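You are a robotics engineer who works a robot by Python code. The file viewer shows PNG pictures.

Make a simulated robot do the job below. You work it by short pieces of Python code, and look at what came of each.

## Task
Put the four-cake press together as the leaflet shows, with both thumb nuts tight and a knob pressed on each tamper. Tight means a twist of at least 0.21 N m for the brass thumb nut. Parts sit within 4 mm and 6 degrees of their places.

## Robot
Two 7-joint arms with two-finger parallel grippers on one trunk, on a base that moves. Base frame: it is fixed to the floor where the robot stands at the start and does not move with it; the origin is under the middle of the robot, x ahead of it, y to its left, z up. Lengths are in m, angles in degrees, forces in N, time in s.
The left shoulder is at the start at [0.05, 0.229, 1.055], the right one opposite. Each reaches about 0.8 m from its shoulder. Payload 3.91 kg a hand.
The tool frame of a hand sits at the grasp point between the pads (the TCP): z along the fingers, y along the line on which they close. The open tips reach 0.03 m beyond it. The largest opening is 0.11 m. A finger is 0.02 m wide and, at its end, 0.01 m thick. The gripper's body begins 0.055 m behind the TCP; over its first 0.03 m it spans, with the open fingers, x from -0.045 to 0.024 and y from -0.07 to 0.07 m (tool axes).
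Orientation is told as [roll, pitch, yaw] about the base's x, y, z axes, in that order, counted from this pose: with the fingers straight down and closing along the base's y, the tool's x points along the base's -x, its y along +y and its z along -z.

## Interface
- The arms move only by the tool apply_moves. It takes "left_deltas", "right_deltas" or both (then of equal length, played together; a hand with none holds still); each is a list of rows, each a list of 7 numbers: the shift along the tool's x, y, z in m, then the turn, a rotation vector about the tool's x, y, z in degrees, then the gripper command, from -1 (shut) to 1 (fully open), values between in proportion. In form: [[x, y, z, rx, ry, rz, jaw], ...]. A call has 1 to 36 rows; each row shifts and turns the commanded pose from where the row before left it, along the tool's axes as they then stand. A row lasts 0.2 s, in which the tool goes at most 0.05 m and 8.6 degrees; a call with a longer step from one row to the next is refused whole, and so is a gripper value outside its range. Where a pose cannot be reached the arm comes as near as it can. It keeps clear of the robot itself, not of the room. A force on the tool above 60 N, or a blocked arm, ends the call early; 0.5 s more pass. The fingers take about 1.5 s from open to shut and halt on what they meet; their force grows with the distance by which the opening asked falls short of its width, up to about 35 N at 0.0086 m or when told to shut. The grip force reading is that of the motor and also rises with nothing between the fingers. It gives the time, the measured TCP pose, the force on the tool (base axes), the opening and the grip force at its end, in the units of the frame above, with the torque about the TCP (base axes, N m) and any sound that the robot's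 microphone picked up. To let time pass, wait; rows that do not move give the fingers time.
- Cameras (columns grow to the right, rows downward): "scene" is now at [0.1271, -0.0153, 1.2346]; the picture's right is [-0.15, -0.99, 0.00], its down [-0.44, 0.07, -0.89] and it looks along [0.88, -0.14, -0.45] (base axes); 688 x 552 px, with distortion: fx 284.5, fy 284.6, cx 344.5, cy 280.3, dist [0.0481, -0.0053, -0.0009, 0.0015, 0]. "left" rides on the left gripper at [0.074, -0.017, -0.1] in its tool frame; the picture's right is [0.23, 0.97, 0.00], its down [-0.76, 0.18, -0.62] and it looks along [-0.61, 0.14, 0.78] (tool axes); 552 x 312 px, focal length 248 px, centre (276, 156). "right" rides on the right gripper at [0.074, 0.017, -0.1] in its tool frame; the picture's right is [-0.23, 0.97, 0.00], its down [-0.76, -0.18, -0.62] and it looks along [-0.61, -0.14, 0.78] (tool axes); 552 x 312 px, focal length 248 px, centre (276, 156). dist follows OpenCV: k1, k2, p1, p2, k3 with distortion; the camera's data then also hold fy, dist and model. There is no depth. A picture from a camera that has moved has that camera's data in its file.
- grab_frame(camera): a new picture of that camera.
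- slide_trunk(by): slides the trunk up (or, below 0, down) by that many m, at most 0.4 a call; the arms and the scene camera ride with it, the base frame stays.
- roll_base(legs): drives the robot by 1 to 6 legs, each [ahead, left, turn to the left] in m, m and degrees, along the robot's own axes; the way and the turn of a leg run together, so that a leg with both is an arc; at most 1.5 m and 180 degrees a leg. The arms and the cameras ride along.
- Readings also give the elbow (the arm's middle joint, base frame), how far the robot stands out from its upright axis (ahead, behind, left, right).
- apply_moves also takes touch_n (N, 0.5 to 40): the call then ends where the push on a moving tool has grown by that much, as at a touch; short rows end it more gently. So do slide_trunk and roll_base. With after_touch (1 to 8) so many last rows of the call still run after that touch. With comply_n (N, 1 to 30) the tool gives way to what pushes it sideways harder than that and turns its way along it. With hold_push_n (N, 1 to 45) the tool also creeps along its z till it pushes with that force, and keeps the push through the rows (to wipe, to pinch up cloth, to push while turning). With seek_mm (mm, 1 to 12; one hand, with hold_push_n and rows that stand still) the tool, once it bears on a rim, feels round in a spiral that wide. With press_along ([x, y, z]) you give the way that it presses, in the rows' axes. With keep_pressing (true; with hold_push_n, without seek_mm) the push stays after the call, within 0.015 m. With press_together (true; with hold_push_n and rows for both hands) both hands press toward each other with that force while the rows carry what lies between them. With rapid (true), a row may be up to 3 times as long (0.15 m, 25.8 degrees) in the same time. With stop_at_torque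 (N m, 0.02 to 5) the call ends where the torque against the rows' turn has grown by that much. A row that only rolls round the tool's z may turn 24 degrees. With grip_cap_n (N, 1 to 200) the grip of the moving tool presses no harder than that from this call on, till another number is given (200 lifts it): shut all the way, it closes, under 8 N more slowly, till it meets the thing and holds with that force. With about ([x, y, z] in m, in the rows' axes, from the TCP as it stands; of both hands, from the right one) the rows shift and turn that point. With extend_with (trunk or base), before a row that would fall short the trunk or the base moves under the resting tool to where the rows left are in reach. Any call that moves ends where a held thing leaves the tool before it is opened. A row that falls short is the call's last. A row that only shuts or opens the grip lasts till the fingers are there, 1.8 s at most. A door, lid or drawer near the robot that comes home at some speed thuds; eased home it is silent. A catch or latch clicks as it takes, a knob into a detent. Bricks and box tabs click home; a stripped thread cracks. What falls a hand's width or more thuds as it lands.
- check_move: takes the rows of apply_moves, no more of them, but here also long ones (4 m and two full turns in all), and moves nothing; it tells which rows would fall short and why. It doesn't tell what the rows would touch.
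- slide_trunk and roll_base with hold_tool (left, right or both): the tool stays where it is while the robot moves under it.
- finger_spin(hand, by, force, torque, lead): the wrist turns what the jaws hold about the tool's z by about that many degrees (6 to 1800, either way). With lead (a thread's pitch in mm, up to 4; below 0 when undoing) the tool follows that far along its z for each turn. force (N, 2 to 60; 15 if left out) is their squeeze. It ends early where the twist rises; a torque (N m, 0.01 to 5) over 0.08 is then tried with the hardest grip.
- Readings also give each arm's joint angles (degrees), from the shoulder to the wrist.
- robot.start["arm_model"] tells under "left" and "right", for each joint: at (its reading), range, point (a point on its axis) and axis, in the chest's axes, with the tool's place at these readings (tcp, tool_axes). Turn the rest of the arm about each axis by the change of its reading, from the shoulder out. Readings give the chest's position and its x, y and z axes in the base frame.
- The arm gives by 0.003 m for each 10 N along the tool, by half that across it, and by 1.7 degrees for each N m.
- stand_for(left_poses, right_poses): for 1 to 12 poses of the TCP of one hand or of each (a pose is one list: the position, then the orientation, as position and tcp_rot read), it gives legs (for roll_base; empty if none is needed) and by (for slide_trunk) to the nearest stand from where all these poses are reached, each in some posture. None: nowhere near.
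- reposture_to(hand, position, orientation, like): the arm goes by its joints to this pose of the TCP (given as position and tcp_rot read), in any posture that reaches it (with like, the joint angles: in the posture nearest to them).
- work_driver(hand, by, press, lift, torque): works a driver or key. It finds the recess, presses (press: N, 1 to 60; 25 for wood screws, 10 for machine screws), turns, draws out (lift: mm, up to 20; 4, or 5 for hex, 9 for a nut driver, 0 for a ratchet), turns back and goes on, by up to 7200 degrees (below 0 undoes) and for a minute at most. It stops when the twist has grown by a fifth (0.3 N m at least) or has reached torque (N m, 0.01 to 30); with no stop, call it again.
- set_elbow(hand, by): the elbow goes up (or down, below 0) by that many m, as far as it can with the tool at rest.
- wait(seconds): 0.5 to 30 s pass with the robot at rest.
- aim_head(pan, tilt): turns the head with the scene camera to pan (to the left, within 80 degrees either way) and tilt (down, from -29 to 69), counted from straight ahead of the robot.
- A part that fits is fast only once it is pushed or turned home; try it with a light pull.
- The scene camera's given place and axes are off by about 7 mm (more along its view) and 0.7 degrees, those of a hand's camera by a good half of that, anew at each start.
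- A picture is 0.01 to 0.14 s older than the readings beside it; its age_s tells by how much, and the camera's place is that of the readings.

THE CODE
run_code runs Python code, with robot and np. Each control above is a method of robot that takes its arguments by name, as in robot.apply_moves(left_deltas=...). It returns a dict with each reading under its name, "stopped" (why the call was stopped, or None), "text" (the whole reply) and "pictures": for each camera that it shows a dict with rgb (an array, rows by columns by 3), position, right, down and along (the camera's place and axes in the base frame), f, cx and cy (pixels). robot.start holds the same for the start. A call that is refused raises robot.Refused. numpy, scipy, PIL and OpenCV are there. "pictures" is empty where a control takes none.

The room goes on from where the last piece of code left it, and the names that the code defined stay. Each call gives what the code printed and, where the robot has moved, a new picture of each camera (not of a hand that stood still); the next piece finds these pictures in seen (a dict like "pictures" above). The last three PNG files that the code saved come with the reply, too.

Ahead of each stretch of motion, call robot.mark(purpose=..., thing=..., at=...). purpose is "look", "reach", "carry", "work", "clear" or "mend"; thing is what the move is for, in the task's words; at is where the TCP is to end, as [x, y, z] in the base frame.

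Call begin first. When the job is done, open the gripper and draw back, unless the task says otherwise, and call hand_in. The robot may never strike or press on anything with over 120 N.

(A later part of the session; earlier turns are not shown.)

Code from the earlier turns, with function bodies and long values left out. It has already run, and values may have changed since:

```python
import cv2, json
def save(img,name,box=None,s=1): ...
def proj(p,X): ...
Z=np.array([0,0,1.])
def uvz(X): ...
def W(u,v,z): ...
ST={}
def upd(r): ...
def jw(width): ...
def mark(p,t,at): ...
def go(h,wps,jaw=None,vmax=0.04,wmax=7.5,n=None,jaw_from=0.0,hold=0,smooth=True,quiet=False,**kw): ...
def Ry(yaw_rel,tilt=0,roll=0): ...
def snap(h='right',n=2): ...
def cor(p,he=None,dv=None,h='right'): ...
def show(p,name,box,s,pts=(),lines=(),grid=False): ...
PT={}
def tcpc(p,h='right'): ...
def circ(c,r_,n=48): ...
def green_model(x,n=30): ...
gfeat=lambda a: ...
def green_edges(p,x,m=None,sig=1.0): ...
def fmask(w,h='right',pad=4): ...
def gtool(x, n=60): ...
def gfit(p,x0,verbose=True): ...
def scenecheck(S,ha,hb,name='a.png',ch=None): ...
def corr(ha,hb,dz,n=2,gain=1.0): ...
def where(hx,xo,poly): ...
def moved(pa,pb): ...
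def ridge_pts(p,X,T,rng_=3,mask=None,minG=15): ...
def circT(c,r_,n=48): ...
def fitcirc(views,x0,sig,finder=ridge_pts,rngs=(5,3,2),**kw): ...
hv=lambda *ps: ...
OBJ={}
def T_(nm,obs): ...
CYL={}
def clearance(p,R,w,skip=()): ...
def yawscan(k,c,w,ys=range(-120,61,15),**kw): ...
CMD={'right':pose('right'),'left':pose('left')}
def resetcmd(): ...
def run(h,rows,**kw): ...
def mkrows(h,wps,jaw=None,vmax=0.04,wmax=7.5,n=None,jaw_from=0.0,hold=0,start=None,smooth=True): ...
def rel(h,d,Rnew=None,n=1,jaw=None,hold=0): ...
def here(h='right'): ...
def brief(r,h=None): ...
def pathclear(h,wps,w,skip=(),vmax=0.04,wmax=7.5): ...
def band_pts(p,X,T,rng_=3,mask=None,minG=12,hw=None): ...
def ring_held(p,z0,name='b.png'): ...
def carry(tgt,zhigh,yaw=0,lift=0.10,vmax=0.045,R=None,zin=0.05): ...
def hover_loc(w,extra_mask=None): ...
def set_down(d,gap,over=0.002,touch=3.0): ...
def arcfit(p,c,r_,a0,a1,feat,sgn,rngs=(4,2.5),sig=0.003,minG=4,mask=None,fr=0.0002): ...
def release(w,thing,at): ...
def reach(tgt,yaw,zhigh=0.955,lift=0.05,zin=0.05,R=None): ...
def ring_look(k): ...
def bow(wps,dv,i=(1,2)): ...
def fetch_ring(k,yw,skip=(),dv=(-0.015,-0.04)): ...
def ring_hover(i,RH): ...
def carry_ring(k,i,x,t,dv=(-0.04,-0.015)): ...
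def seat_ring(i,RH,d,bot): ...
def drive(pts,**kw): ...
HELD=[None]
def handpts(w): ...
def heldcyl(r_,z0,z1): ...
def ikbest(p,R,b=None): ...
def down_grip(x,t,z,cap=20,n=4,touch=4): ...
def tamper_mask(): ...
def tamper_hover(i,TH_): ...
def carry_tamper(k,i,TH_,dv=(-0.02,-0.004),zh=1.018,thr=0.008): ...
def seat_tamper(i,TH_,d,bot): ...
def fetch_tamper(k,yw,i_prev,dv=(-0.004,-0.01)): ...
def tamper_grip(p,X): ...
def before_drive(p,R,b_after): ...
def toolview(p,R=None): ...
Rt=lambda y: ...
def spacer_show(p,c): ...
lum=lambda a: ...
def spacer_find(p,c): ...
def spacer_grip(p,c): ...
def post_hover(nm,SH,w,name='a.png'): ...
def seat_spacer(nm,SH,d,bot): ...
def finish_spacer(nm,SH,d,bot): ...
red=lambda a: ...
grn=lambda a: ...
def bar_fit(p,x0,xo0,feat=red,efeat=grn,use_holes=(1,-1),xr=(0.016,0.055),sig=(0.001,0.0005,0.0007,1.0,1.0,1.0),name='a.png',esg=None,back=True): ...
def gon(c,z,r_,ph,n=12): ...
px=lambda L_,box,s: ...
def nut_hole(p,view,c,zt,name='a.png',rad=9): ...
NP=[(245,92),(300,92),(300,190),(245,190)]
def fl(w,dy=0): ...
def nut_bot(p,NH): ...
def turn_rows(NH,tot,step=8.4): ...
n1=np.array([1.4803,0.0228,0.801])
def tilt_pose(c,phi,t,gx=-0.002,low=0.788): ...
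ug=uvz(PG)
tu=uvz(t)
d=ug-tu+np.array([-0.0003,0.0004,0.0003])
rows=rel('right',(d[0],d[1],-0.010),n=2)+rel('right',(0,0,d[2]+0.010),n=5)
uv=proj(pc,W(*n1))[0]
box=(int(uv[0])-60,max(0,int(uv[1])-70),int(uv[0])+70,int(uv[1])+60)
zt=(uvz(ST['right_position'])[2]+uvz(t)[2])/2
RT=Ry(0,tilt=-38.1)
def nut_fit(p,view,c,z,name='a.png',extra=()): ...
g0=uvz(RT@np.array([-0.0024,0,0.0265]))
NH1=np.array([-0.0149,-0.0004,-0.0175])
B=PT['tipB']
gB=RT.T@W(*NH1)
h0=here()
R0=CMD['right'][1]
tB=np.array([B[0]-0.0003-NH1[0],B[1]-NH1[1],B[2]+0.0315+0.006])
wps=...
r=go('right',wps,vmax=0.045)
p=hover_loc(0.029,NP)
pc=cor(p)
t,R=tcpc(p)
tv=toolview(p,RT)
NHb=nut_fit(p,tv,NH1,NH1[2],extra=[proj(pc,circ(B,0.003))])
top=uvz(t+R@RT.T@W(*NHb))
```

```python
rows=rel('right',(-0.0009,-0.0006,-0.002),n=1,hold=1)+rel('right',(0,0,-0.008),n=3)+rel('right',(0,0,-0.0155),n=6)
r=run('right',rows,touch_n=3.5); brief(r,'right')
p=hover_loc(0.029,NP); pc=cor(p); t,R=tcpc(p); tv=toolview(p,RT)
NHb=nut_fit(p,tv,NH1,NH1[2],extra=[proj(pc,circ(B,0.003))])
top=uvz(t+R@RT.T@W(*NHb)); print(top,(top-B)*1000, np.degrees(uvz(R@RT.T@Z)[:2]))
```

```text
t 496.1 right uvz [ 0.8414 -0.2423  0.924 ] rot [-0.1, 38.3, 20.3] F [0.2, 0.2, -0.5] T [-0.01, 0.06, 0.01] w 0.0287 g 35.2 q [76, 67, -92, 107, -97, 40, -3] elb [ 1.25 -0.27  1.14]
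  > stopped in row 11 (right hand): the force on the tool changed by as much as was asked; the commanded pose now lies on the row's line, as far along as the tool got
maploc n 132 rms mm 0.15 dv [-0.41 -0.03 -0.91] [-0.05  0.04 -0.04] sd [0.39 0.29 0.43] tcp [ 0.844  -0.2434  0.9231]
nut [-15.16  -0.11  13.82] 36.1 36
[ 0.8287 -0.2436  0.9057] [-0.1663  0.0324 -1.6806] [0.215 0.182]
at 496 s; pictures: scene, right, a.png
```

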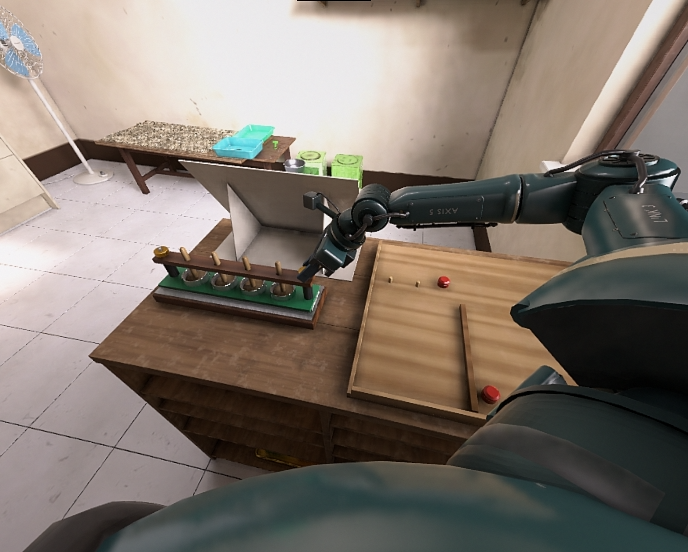

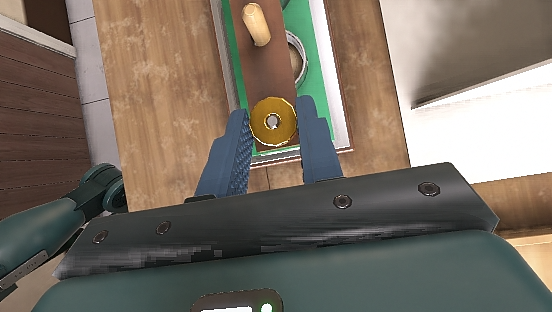

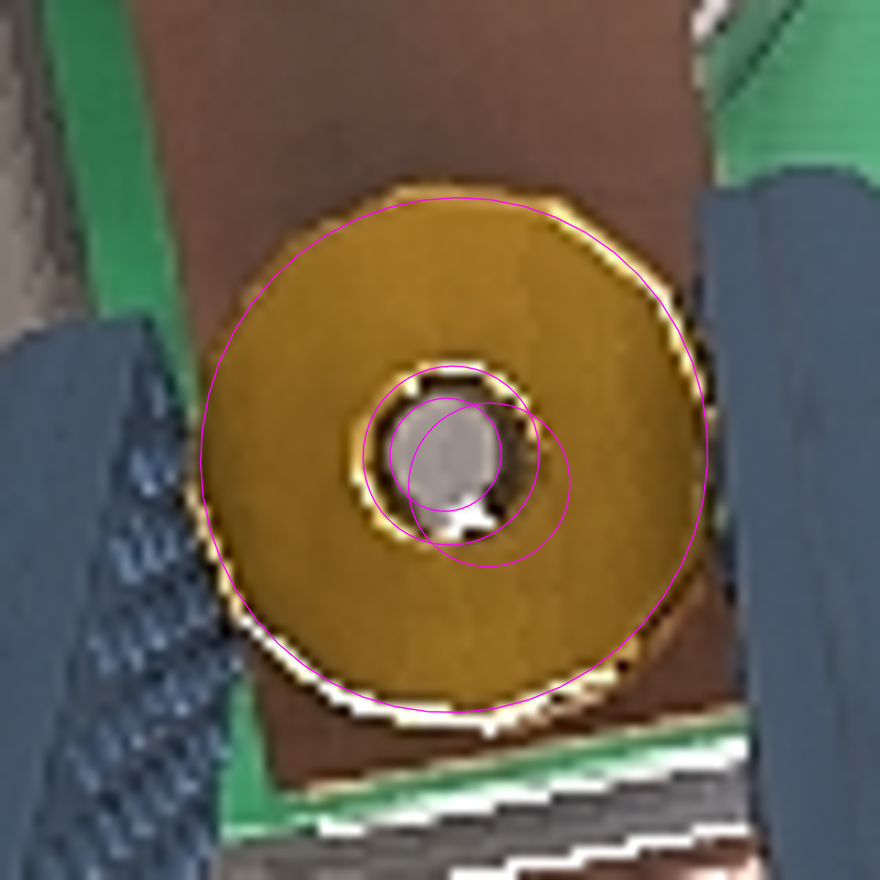

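```python
HELD[0]=None
mark('work','thumb nut',W(B[0],B[1],0.918))
off=W(*here())-t   # commanded minus true
r=run('right',rel('right',(0,0,0),n=1,jaw=jw(0.040)))
cN=W(B[0],B[1],0.9005); g0=R.T@(cN-t); g1=np.array([0,0,0.0232]); print(g0,uvz(off)*1000)
wps=[]
for f in(0.25,0.5,0.75,1.0):
    R_=Ry(0,tilt=-38.2*(1-f)); wps.append((cN-R_@(g0+(g1-g0)*f)+off*(1-0.3*f),R_))
r=go('right',wps,vmax=0.03,wmax=6)
p=hover_loc(0.040,NP); pc=cor(p); t,R=tcpc(p); print((uvz(t)-B)*1000,np.degrees(uvz(R[:,2])[:2]))
show(p,'a.png',(235,70,315,160),10,lines=[proj(pc,circ((B[0],B[1],0.9053),0.0146)),proj(pc,circ(B,0.003))])
print(' '.join('%d:%d%s'%(y,1000*cl[0],cl[1]) for y in range(-180,181,30) for cl in [clearance(W(B[0],B[1],0.92),Ry(y),0.04,('B','sB','barP'))]))
print([l for l in r['text'].split('\n') if 'allow' in l])
```

```text
[-0.0022 -0.0001  0.0271] [-2.5609  1.0907  0.861 ]
t 498.6 right uvz [ 0.8276 -0.2432  0.9244] rot [0.2, 0.1, 20.5] F [-0.2, -0.9, 0.6] T [0.03, 0.01, -0.04] w 0.0398 g 0.1 q [87, 43, -96, 87, -92, 82, 1] elb [ 1.13 -0.26  1.16]
maploc n 135 rms mm 0.16 dv [-0.59  0.03  0.45] [ 0.04  0.06 -0.  ] sd [0.3  0.31 0.37] tcp [ 0.8275 -0.2446  0.9245]
[-1.4548 -0.9765 17.1451] [-0.1164  0.1415]
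-180:49T3 -150:37T3 -120:20T3 -90:19T3 -60:20T3 -30:37T3 0:49T3 30:37T3 60:20T3 90:19T3 120:20T3 150:37T3 180:49T3
["right joints allow a turn about the tool's z of: [170.0, -170.0]"]
at 499 s; pictures: scene, right, a.png
```

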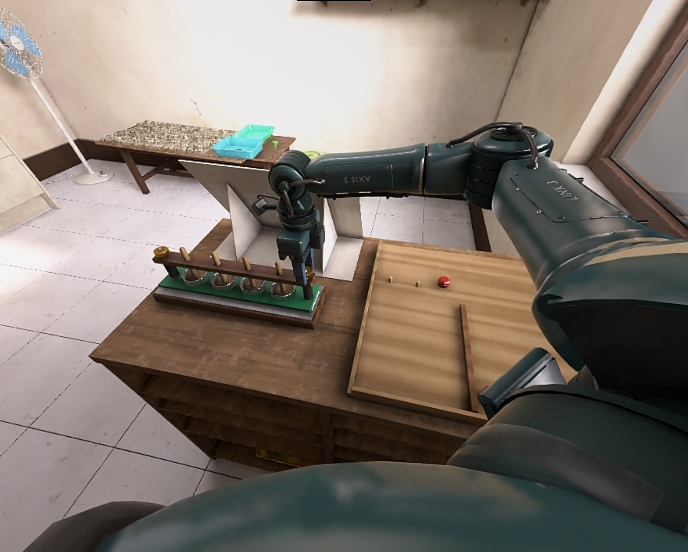

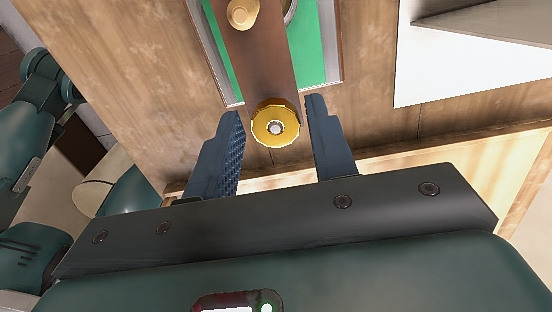

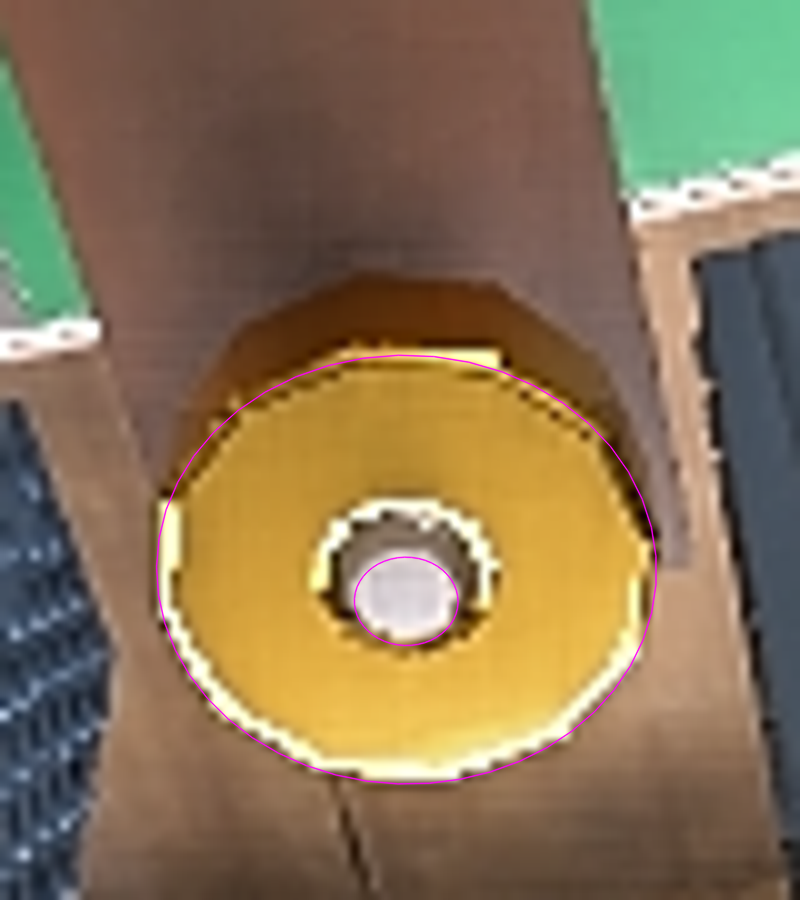

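```python
B2=B+np.array([-0.0003,0,0])
r=run('right',rel('right',(0.0011,0.0009,-0.0005),n=1,jaw=jw(0.036))+[[0,0,0,0,0,0,-1]],grip_cap_n=15); brief(r,'right')
p=hover_loc(0.029,NP); t,R=tcpc(p); print((uvz(t)-B2)*1000)
r=run('right',[[0,0,0,0,0,0,-1]]+[[0,0,0,0,0,156/7,-1]]*7,hold_push_n=3,stop_at_torque=0.16); brief(r,'right'); TURN=156
p=hover_loc(0.029,NP); pc=cor(p); t,R=tcpc(p); print((uvz(t)-B2)*1000,np.degrees(uvz(R[:,2])[:2]))
show(p,'a.png',(235,70,315,160),10,lines=[proj(pc,circ((B2[0],B2[1],0.9048),0.0146)),proj(pc,circ(B2,0.003))])
```

```text
t 499.7 right uvz [ 0.8291 -0.2428  0.9234] rot [0.1, 0.0, 20.4] F [0.4, -0.1, -0.1] T [-0.01, 0.02, 0.01] w 0.0296 g 12.1 q [87, 44, -96, 87, -92, 82, 1] elb [ 1.13 -0.26  1.16]
maploc n 147 rms mm 0.17 dv [-0.72  0.48 -0.26] [ 0.1   0.08 -0.05] sd [0.3  0.34 0.38] tcp [ 0.8285 -0.2436  0.9229]
[-0.0873  0.0483 15.503 ]
t 501.9 right uvz [ 0.8277 -0.2424  0.9206] rot [0.0, 0.0, -135.6] F [-3.0, -1.4, 1.7] T [0.01, 0.11, 0.03] w 0.0296 g 12.3 q [83, 44, -90, 87, -95, 84, 156] elb [ 1.13 -0.26  1.14]
maploc n 126 rms mm 0.15 dv [ 0.13 -1.76 -0.21] [-0.05  0.06  0.06] sd [0.38 0.3  0.48] tcp [ 0.8284 -0.2442  0.9218]
[-0.1723 -0.5464 14.4679] [-0.0515  0.0332]
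at 502 s; pictures: scene, right, a.png
```

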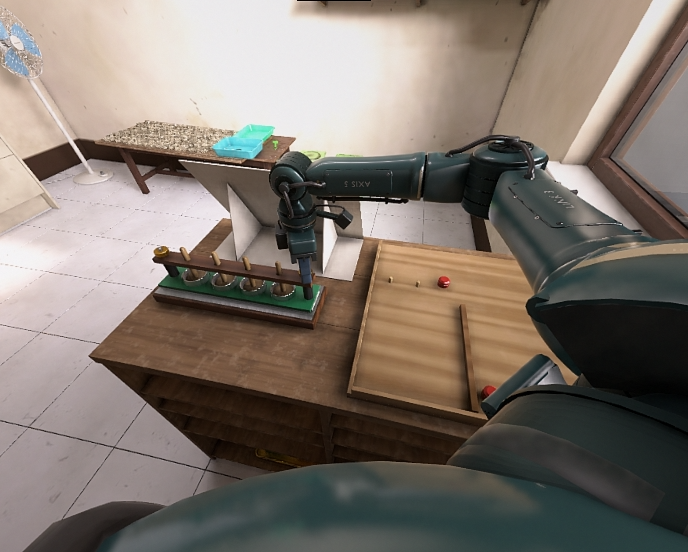

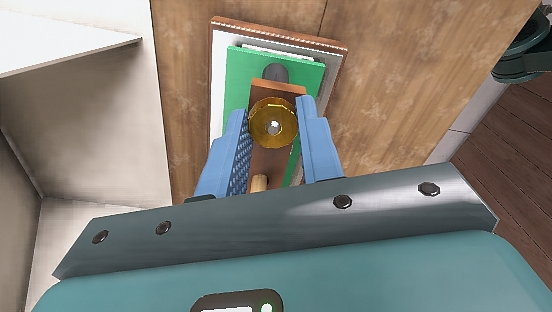

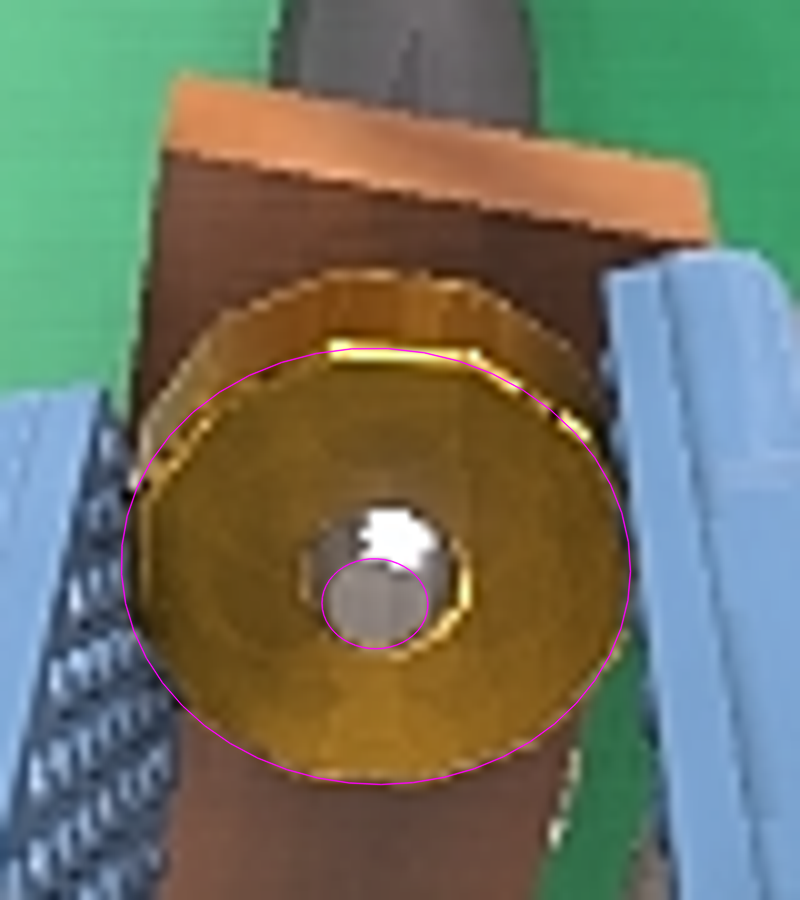

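```python
def nut_top_est(): return 0.9054-TURN/360*0.00125
def back_and_grip(ang=312,cap=15):
    n=int(np.ceil(ang/24))
    r=run('right',[[0,0,-0.0005,0,0,0,jw(0.039)]]+[[0,0,0,0,0,0,jw(0.039)]]+[[0,0,0,0,0,-ang/n,jw(0.039)]]*n); resetcmd()
    p=hover_loc(0.039,NP); t,R=tcpc(p); e=np.array([B2[0],B2[1],nut_top_est()+0.0182])-uvz(t); print(' corr mm',(e*1000).round(1),np.degrees(uvz(R[:,2])[:2]).round(2))
    e=np.where(np.abs(e)>0.0005,e*0.8,0); assert np.abs(e).max()<0.004
    r=run('right',(rel('right',e,n=1,jaw=jw(0.036)) if np.abs(e).max()>0 else [])+[[0,0,0,0,0,0,-1]],grip_cap_n=cap); return p
def stroke(ang=312,step=24,tq=0.16):
    global TURN
    n=int(np.ceil(ang/step)); q0=ST['right_joint angles'][6]
    r=run('right',[[0,0,0,0,0,ang/n,-1]]*n,hold_push_n=2,stop_at_torque=tq); brief(r,'right'); TURN+=ST['right_joint angles'][6]-q0; print(' turn',TURN); return r
for k in range(3):
    pk=back_and_grip()
    r=stroke()
    if r['stopped']: break
p=hover_loc(0.029,NP); pc=cor(p); t,R=tcpc(p); print((uvz(t)-B2)*1000,np.degrees(uvz(R[:,2])[:2]),nut_top_est())
show(p,'a.png',(235,70,315,160),10,lines=[proj(pc,circ((B2[0],B2[1],nut_top_est()),0.0146)),proj(pc,circ(B2,0.003))])
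```

```text
maploc n 179 rms mm 0.15 dv [ 1.77 -2.09  0.03] [ 0.03  0.01 -0.02] sd [0.2  0.23 0.35] tcp [ 0.8294 -0.2445  0.9217]
 corr mm [-0.8  0.9  1.4] [0.21 0.35]
t 510.3 right uvz [ 0.8279 -0.2427  0.9219] rot [0.1, -0.2, -135.7] F [0.3, 0.2, 2.4] T [-0.01, -0.02, 0.01] w 0.0292 g 12.3 q [76, 43, -80, 86, -100, 90, 156] elb [ 1.13 -0.26  1.12]
 turn 467.4
maploc n 179 rms mm 0.14 dv [ 1.29 -0.68  1.19] [ 0.01  0.   -0.07] sd [0.2  0.22 0.38] tcp [ 0.8292 -0.2438  0.9203]
 corr mm [-0.5  0.2  1.7] [-0.06  0.02]
t 518.8 right uvz [ 0.8282 -0.2432  0.9215] rot [0.0, 0.0, -135.7] F [0.0, 0.1, 0.6] T [0.01, 0.02, -0.02] w 0.0293 g 12.7 q [70, 42, -72, 86, -105, 94, 155] elb [ 1.13 -0.27  1.1 ]
 turn 778.1
maploc n 183 rms mm 0.14 dv [-0.75 -0.56  0.32] [ 0.07  0.06 -0.26] sd [0.21 0.24 0.36] tcp [ 0.8285 -0.2438  0.921 ]
 corr mm [ 0.1  0.2 -0.1] [-0.09  0.16]
t 527.0 right uvz [ 0.8295 -0.2431  0.9198] rot [0.2, 0.0, -135.7] F [2.4, 0.0, 2.9] T [0.01, 0.02, 0.02] w 0.0276 g 13.1 q [66, 41, -66, 86, -108, 96, 154] elb [ 1.13 -0.27  1.08]
 turn 1087.9
maploc n 131 rms mm 0.15 dv [ 1.04 -0.38  0.51] [-0.06  0.06  0.02] sd [0.38 0.28 0.49] tcp [ 0.8299 -0.2434  0.9194]
[ 1.2472  0.192  12.05  ] [ 0.0054 -0.1319] 0.9016225694444444
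at 527 s; pictures: scene, a.png
```

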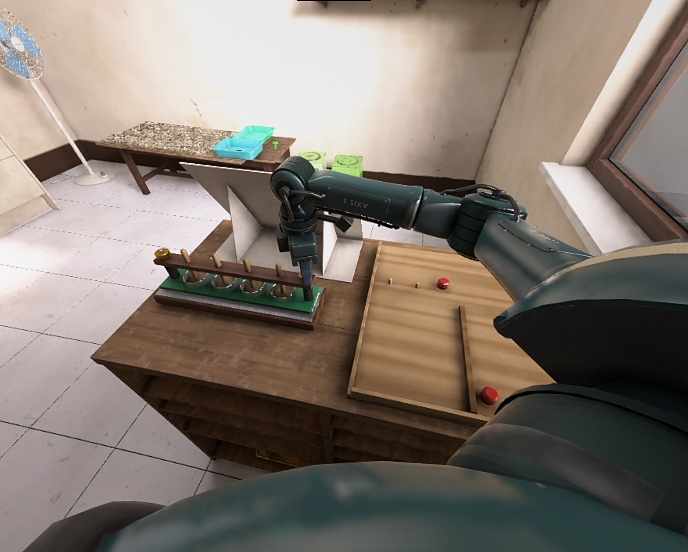

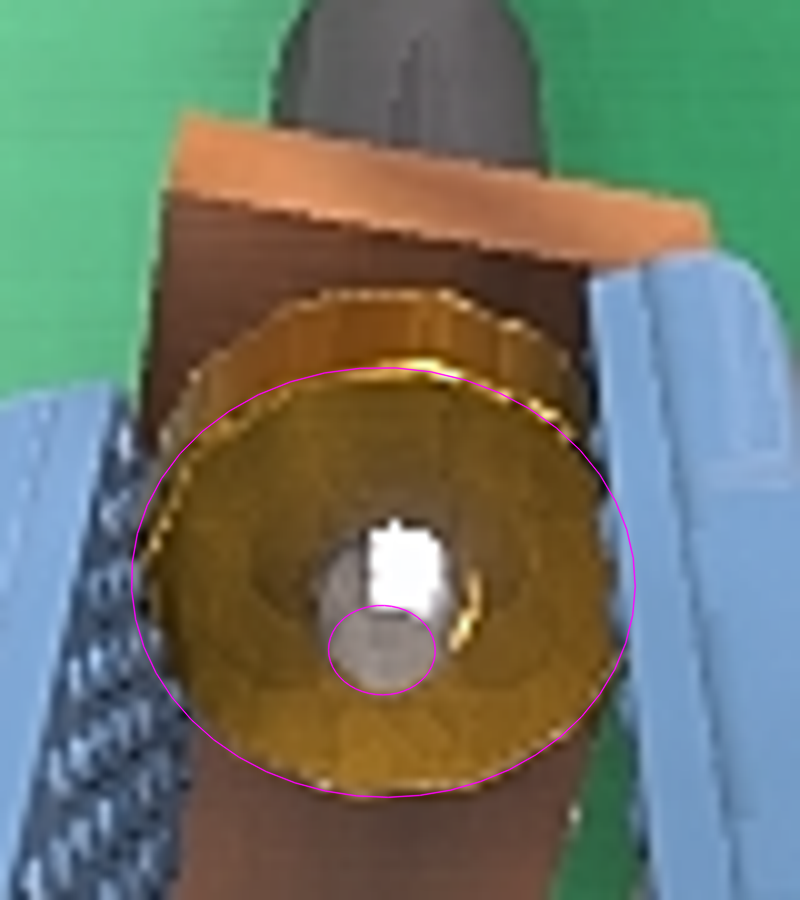

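```python
for k in range(2):
    pk=back_and_grip(ang=300 if k==0 else 240)
    r=stroke(ang=300 if k==0 else 230,step=15 if k==0 else 10,tq=0.14)
    if r['stopped']: break
p=hover_loc(0.029,NP); pc=cor(p); t,R=tcpc(p); print((uvz(t)-B2)*1000,np.degrees(uvz(R[:,2])[:2]),nut_top_est())
show(p,'a.png',(235,70,315,160),10,lines=[proj(pc,circ((B2[0],B2[1],nut_top_est()),0.0146)),proj(pc,circ(B2,0.003))])
```

```text
maploc n 147 rms mm 0.16 dv [-0.6   0.14 -0.09] [ 0.04  0.12 -0.06] sd [0.18 0.29 0.28] tcp [ 0.8287 -0.2445  0.9195]
 corr mm [-0.1  0.8  0.3] [ 0.11 -0.06]
t 536.2 right uvz [ 0.8276 -0.2431  0.9198] rot [0.2, -0.1, -135.5] F [1.0, -3.0, 1.3] T [-0.01, 0.0, 0.04] w 0.0291 g 12.6 q [63, 40, -62, 86, -111, 98, 153] elb [ 1.12 -0.28  1.07]
 turn 1385.1000000000001
maploc n 28 rms mm 0.23 dv [-0.35 -0.19  0.51] [-0.02 -0.02  0.01] sd [0.42 0.42 0.79] tcp [ 0.8276 -0.2437  0.9183]
 corr mm [1.  0.1 0.5] [ 0.18 -0.1 ]
t 545.0 right uvz [ 0.8289 -0.2433  0.9177] rot [-0.3, -0.2, 20.6] F [0.4, -0.5, 0.4] T [0.02, -0.02, -0.08] w 0.0274 g 13.5 q [70, 42, -73, 86, -104, 93, -2] elb [ 1.13 -0.27  1.1 ]
  > stopped in row 9 (right hand): the torque grew by the amount asked; the commanded pose is now the measured one
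 turn 1468.4
maploc n 145 rms mm 0.16 dv [-0.55  0.47  0.64] [ 0.02 -0.02 -0.01] sd [0.27 0.29 0.35] tcp [ 0.8287 -0.2434  0.9183]
[ 0.0875  0.2338 10.9402] [ 0.194 -0.178] 0.9003013888888889
at 545 s; pictures: scene, right, a.png
```

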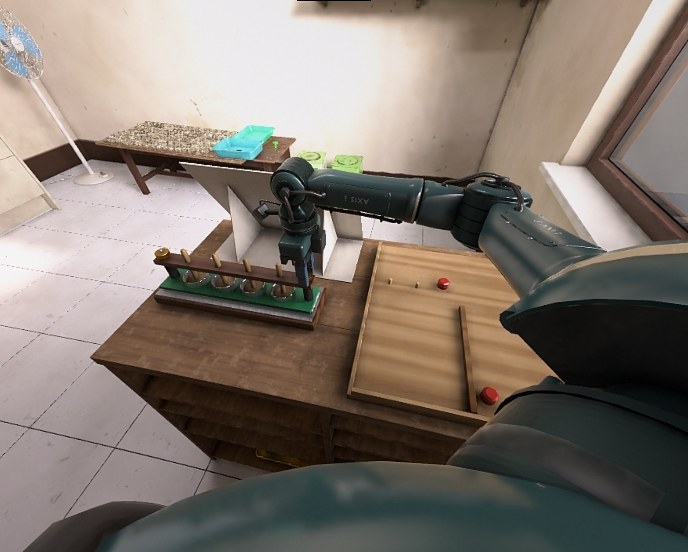

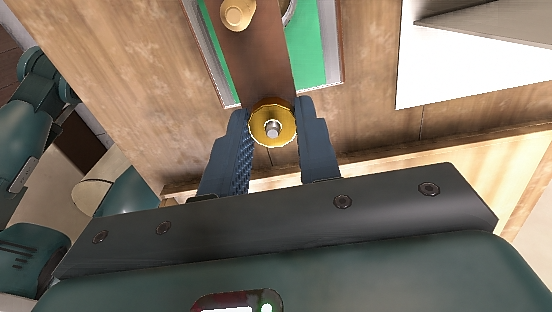

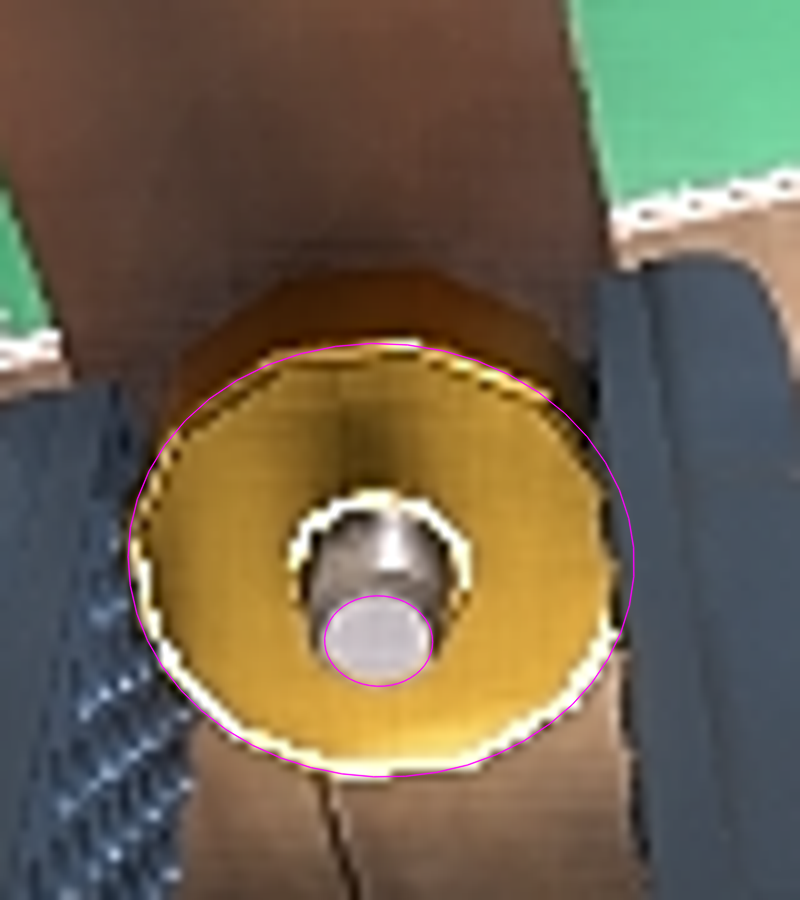

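```python
resetcmd(); pa=p
r=run('right',[[0,0,0,0,0,0,-1]],grip_cap_n=25); T0_=r['right_ft_torque'][2]; print(T0_)
r=run('right',[[0,0,0,0,0,0.8,-1]]*10+[[0,0,0,0,0,0,-1]]*2,stop_at_torque=0.42); brief(r,'right')
pb=snap()
save(np.hstack([show(pa,None,(235,80,315,160),8),show(pb,None,(235,80,315,160),8)]),'a.png')
```

```text
0.01
t 548.0 right uvz [ 0.8288 -0.2434  0.9177] rot [-0.2, -0.3, 12.9] F [1.9, -2.1, -0.3] T [0.02, 0.03, 0.12] w 0.027 g 20.5 q [70, 42, -73, 86, -105, 93, 6] elb [ 1.13 -0.27  1.1 ]
at 548 s; pictures: scene, right, a.png
```

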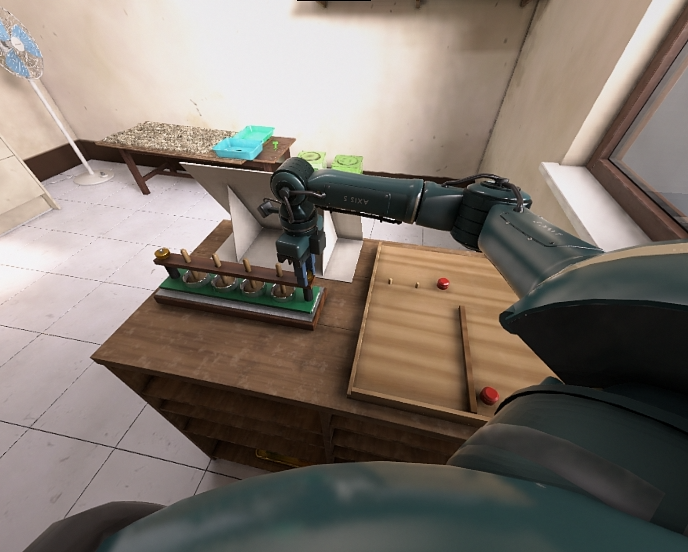

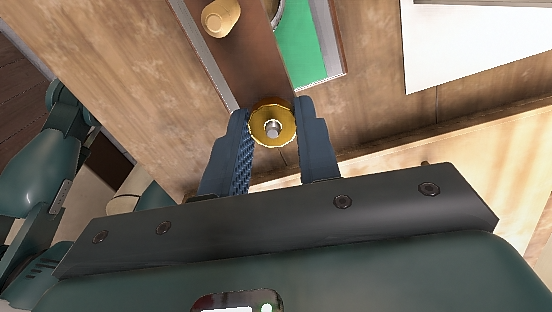

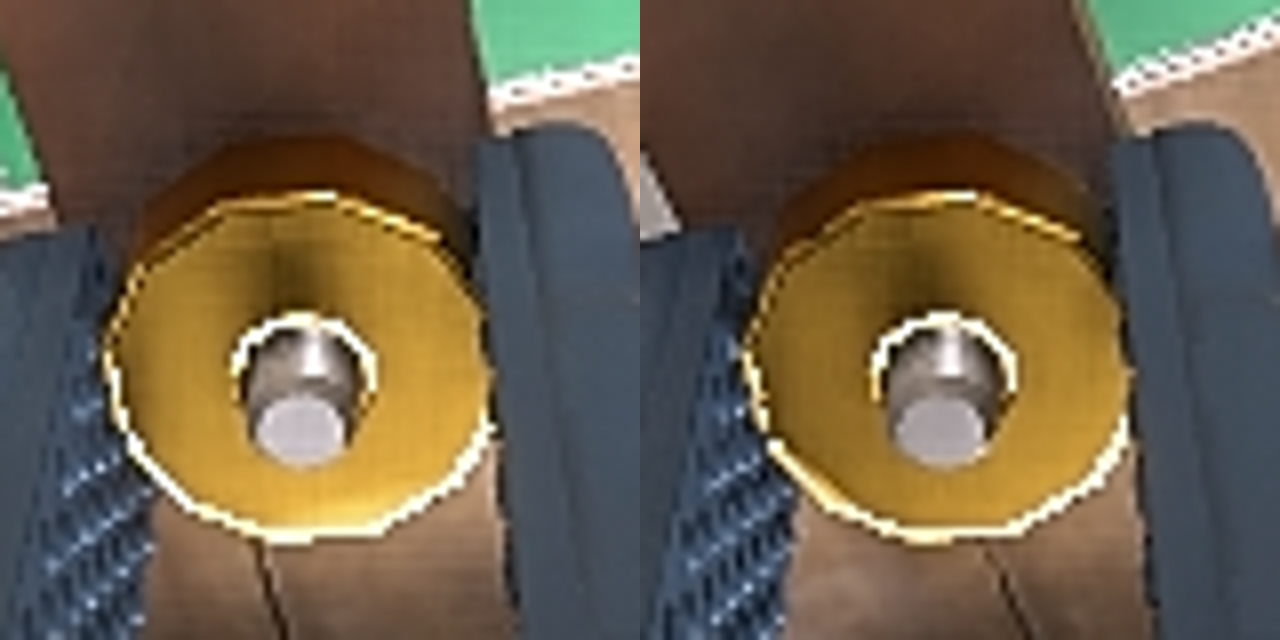

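```python
for k in range(4):
    Tn=ST['right_ft_torque'][2]
    r=run('right',[[0,0,0,0,0,1.5,-1]]*12+[[0,0,0,0,0,0,-1]],stop_at_torque=max(0.12,0.44-Tn)); brief(r,'right')
    if r['stopped'] or r['right_ft_torque'][2]>0.31: break
pc_=snap()
save(np.hstack([show(pb,None,(235,80,315,160),8),show(pc_,None,(235,80,315,160),8)]),'a.png')
```

```text
t 550.7 right uvz [ 0.8288 -0.2436  0.9177] rot [-0.4, -0.3, -5.0] F [1.6, -2.5, 0.1] T [-0.01, 0.01, 0.15] w 0.027 g 20.7 q [69, 42, -71, 86, -105, 94, 24] elb [ 1.13 -0.27  1.1 ]
t 553.4 right uvz [ 0.8286 -0.2437  0.9176] rot [-0.3, -0.5, -22.8] F [1.4, -2.5, 0.0] T [-0.07, 0.04, 0.17] w 0.027 g 20.5 q [68, 42, -70, 86, -106, 94, 41] elb [ 1.13 -0.27  1.09]
t 556.1 right uvz [ 0.8293 -0.2422  0.918 ] rot [-0.1, -0.7, -40.8] F [0.8, -1.8, 0.6] T [-0.02, -0.03, 0.2] w 0.027 g 20.4 q [68, 41, -69, 86, -107, 95, 59] elb [ 1.13 -0.27  1.09]
t 558.8 right uvz [ 0.8292 -0.2422  0.9179] rot [-0.1, -0.5, -58.5] F [-0.9, -3.3, -0.2] T [0.01, -0.01, 0.19] w 0.0271 g 20.7 q [66, 41, -67, 86, -108, 95, 77] elb [ 1.13 -0.27  1.09]
at 559 s; pictures: scene, right, a.png
```

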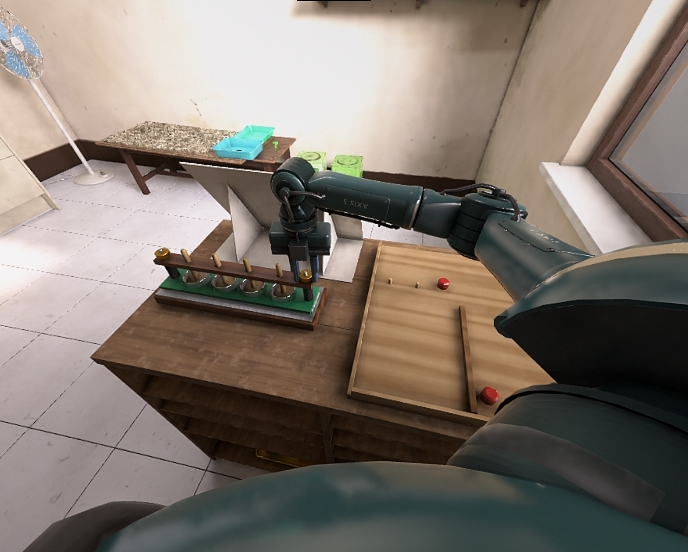

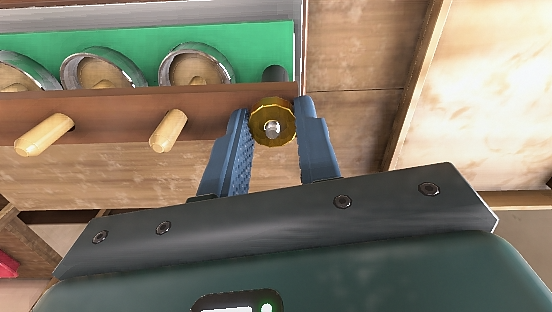

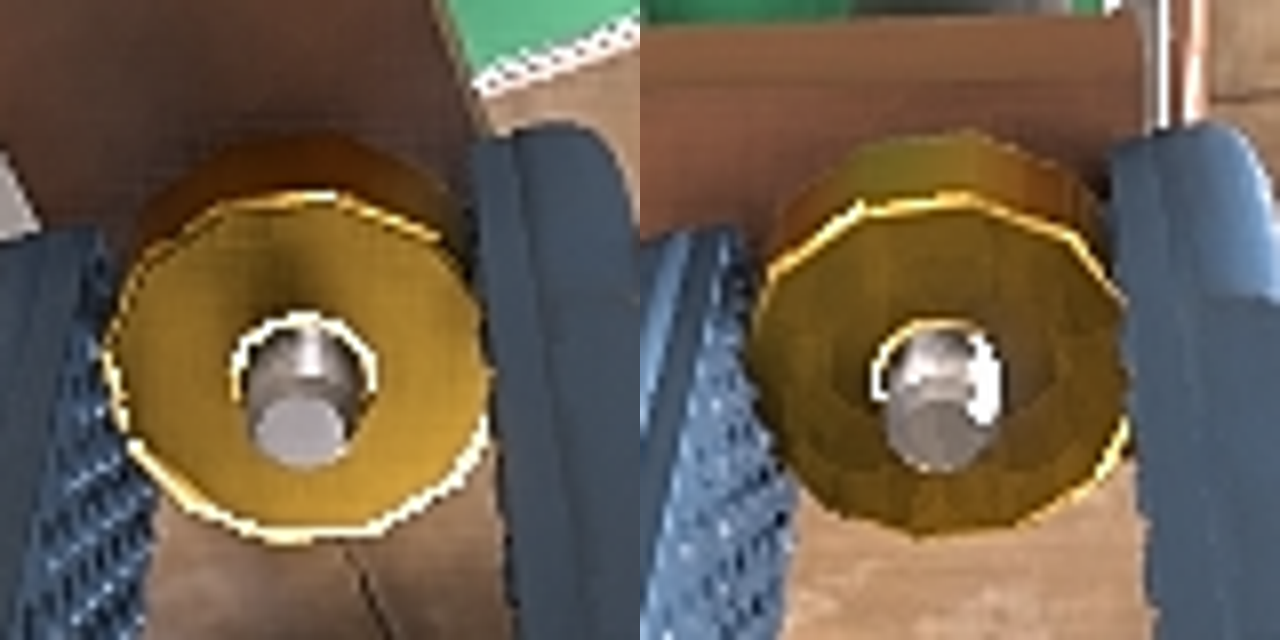

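```python
r=run('right',[[0,0,0,0,0,88/16,-1]]*16+[[0,0,0,0,0,0,-1]]*2,stop_at_torque=0.28); brief(r,'right')
T=[r['right_ft_torque'][2]]
T.append(upd(robot.wait(seconds=0.5))['right_ft_torque'][2]); print(T)
pd_=snap()
save(np.hstack([show(pc_,None,(235,80,315,160),8),show(pd_,None,(235,80,315,160),8)]),'a.png')
```

```text
t 563.7 right uvz [ 0.8289 -0.242   0.9183] rot [0.1, 0.1, -146.9] F [-0.1, 0.9, 0.4] T [0.0, -0.02, 0.25] w 0.0283 g 20.9 q [62, 39, -59, 86, -113, 100, 164] elb [ 1.13 -0.28  1.06]
[0.25, 0.26]
at 564 s; pictures: scene, right, a.png
```

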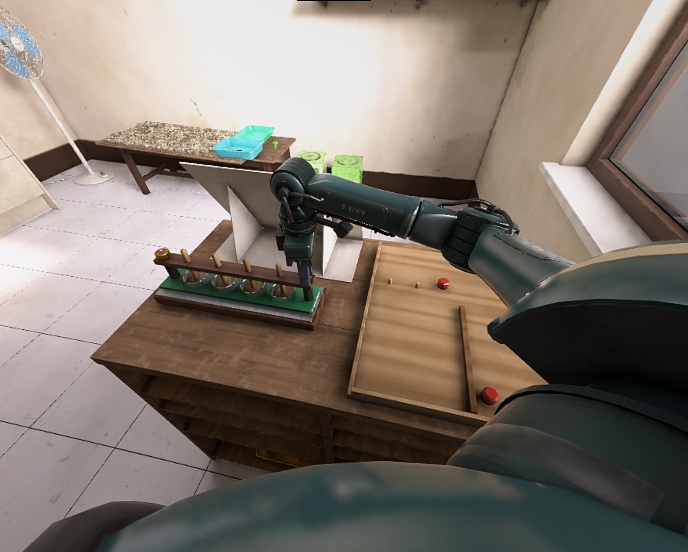

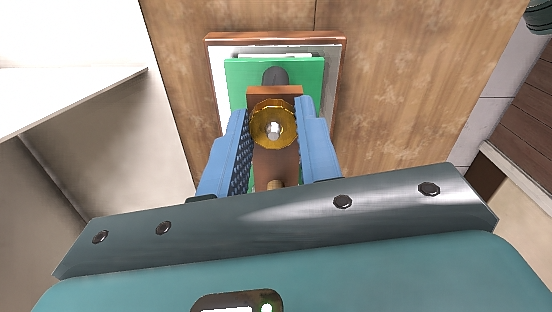

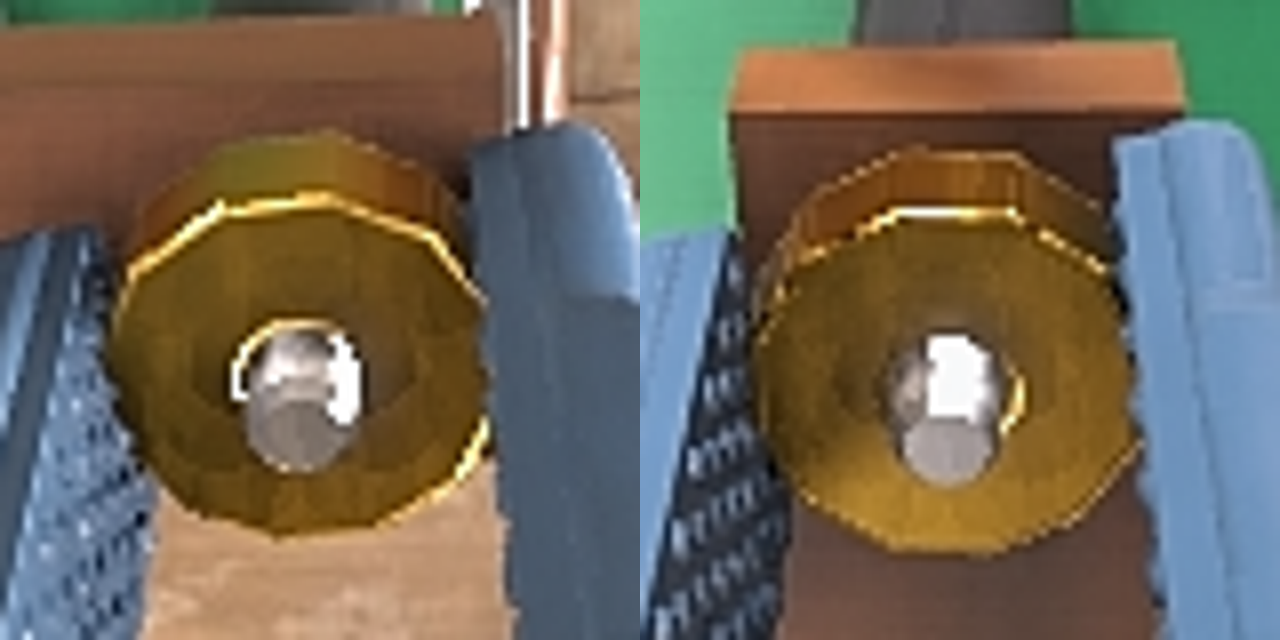

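```python
TURN=1468+80+75
pk=back_and_grip(ang=120,cap=200); brief(ST,'right') if 'text' in ST else None
pa=snap()
r=run('right',[[0,0,0,0,0,4,-1]]*24+[[0,0,0,0,0,0,-1]]*2,stop_at_torque=0.39); brief(r,'right')
pb=snap()
save(np.hstack([show(pa,None,(235,80,315,160),8),show(pb,None,(235,80,315,160),8)]),'a.png')
```

```text
maploc n 109 rms mm 0.14 dv [ 0.43  0.97 -0.6 ] [ 0.03 -0.02  0.06] sd [0.3  0.26 0.28] tcp [ 0.8291 -0.2432  0.9181]
 corr mm [-0.5 -0.4 -0.1] [ 0.2  -0.21]
t 569.7 right uvz [ 0.8287 -0.2424  0.9186] rot [-0.1, -0.4, -51.0] F [-0.6, -2.0, -0.6] T [-0.05, 0.02, -0.1] w 0.0271 g 35.3 q [67, 41, -67, 86, -108, 95, 69] elb [ 1.13 -0.27  1.09]
  > stopped in row 8 (right hand): the torque grew by the amount asked; the commanded pose is now the measured one
at 570 s; pictures: scene, right, a.png
```

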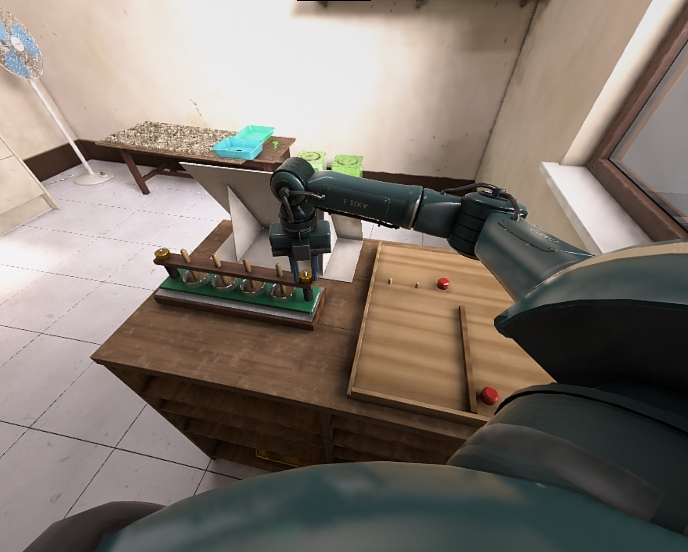

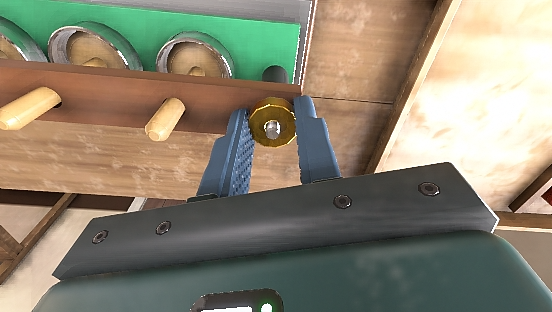

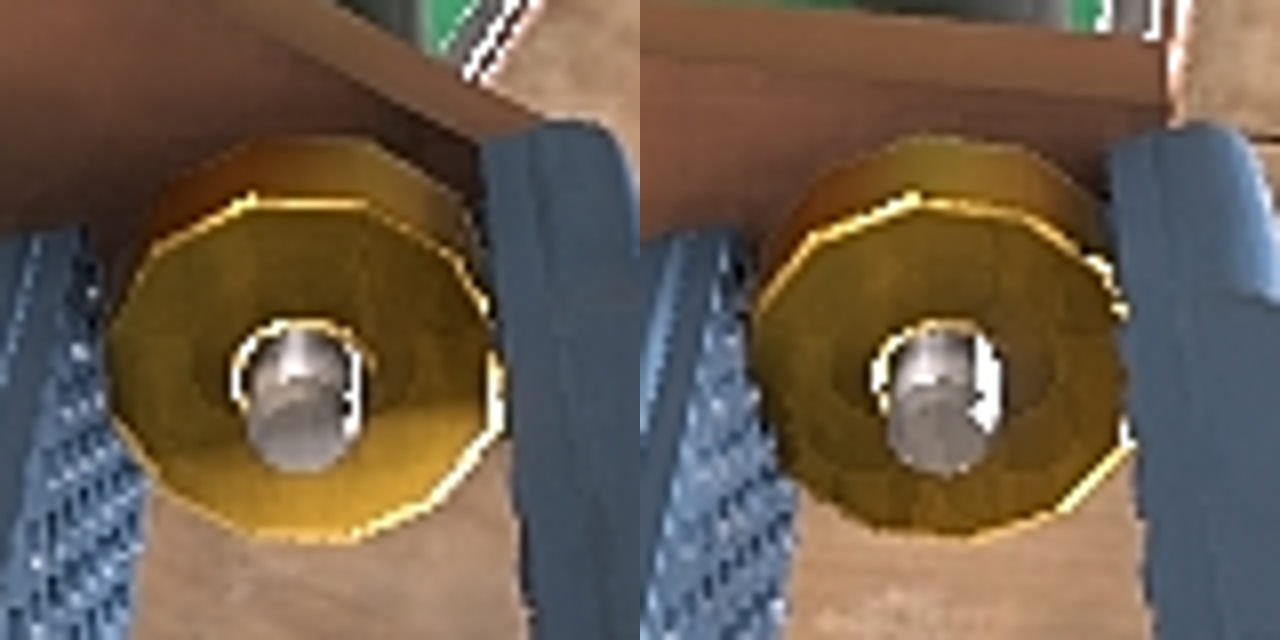

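```python
resetcmd()
r=run('right',[[0,0,0,0,0,0.45,-1]]*6+[[0,0,0,0,0,0,-1]]*2,stop_at_torque=0.6); brief(r,'right')
print(upd(robot.wait(seconds=0.5))['right_ft_torque'][2])
pc_=snap()
save(np.hstack([show(pb,None,(235,80,315,160),8),show(pc_,None,(235,80,315,160),8)]),'a.png')
```

```text
t 572.0 right uvz [ 0.828  -0.2439  0.9187] rot [0.1, -0.4, -52.1] F [0.1, -0.3, -0.5] T [-0.03, 0.03, 0.01] w 0.027 g 35.0 q [67, 41, -67, 86, -108, 96, 70] elb [ 1.12 -0.27  1.09]
  > stopped in row 6 (right hand): the torque grew by the amount asked; the commanded pose is now the measured one
0.06
at 572 s; pictures: scene, a.png
```

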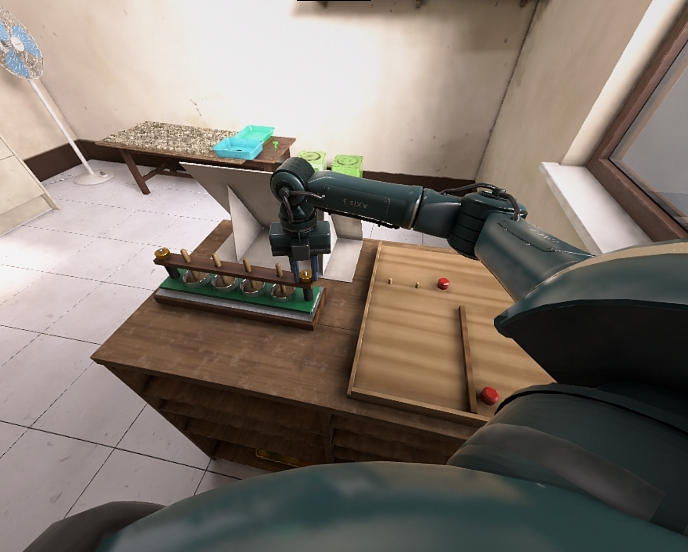

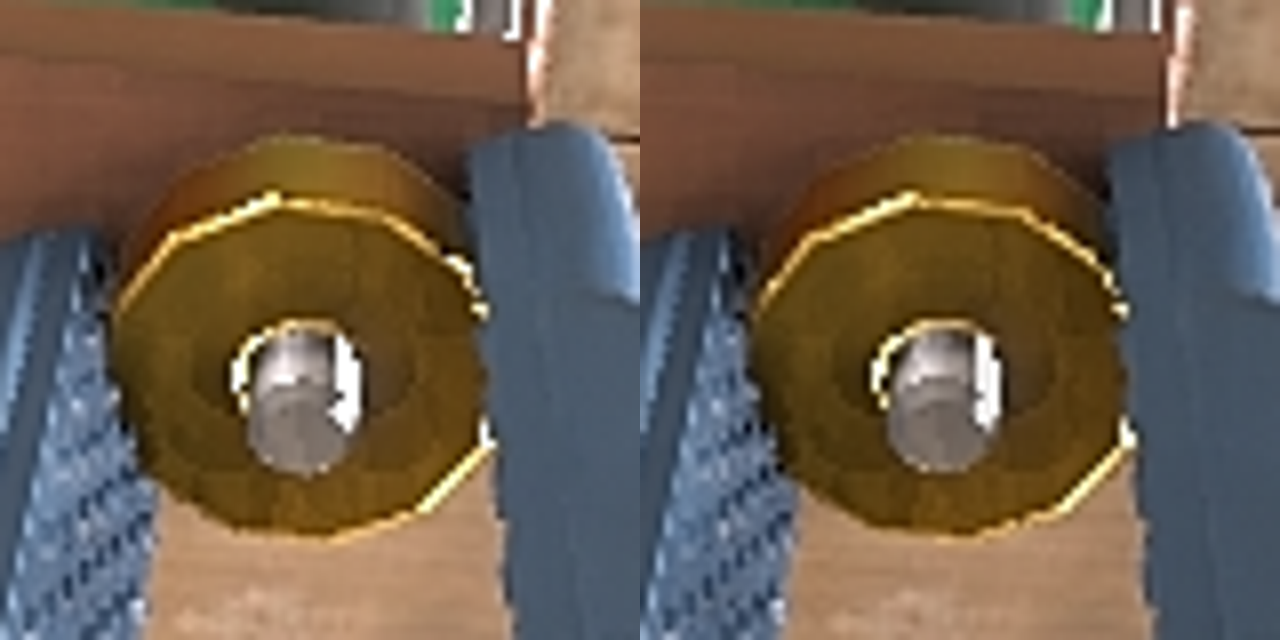

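```python
r=release(0.044,'thumb nut',W(B[0],B[1],0.965))
CYL['nB']=[(B2[0],B2[1],0.015,0.900)]
def views_of(c,n=6):
    cands=[]
    for k,v in list(globals().items()):
        if isinstance(v,dict) and 'rgb' in v and v['rgb'].shape[0]==312 and 'position' in v and k not in('q','q5','pc','tv','pcn','L','P4','P5','P6','P7','P12','P18','P19'):
            try:
                q_=cor(v); X=W(*c); dd=(X-q_['position'])
                if dd@q_['along']>0:
                    uv=proj(q_,X)[0]
                    if 12<uv[0]<540 and 12<uv[1]<300 and fmask(0.036)[int(uv[1]),int(uv[0])]: cands.append((round(np.linalg.norm(dd),3),k,uv))
            except Exception as e: pass
    return sorted(cands,key=lambda c:c[0])[:n]
for kk in('k0','k3'):
    vs=views_of(OBJ[kk],5); print(kk,[(a,b) for a,b,c in vs])
    ims=[]
    for d_,k,uv in vs:
        h=int(min(40,7.5/d_)); box=(int(uv[0])-h,int(uv[1])-h,int(uv[0])+h,int(uv[1])+h); ims.append(cv2.resize(show(globals()[k],None,box,8),(380,380)))
    save(np.hstack(ims),'a.png' if kk=='k0' else 'b.png')
```

```text
k0 [(np.float64(0.184), 'p18'), (np.float64(0.291), 'p5'), (np.float64(0.312), 'PS_t2'), (np.float64(0.442), 'p12'), (np.float64(0.767), 'L3')]
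k3 [(np.float64(0.418), 'p7'), (np.float64(0.456), 'PN1'), (np.float64(0.806), 'R4'), (np.float64(0.87), 'L3'), (np.float64(1.211), 'L4')]
at 573 s; pictures: scene, right, a.png, b.png
```

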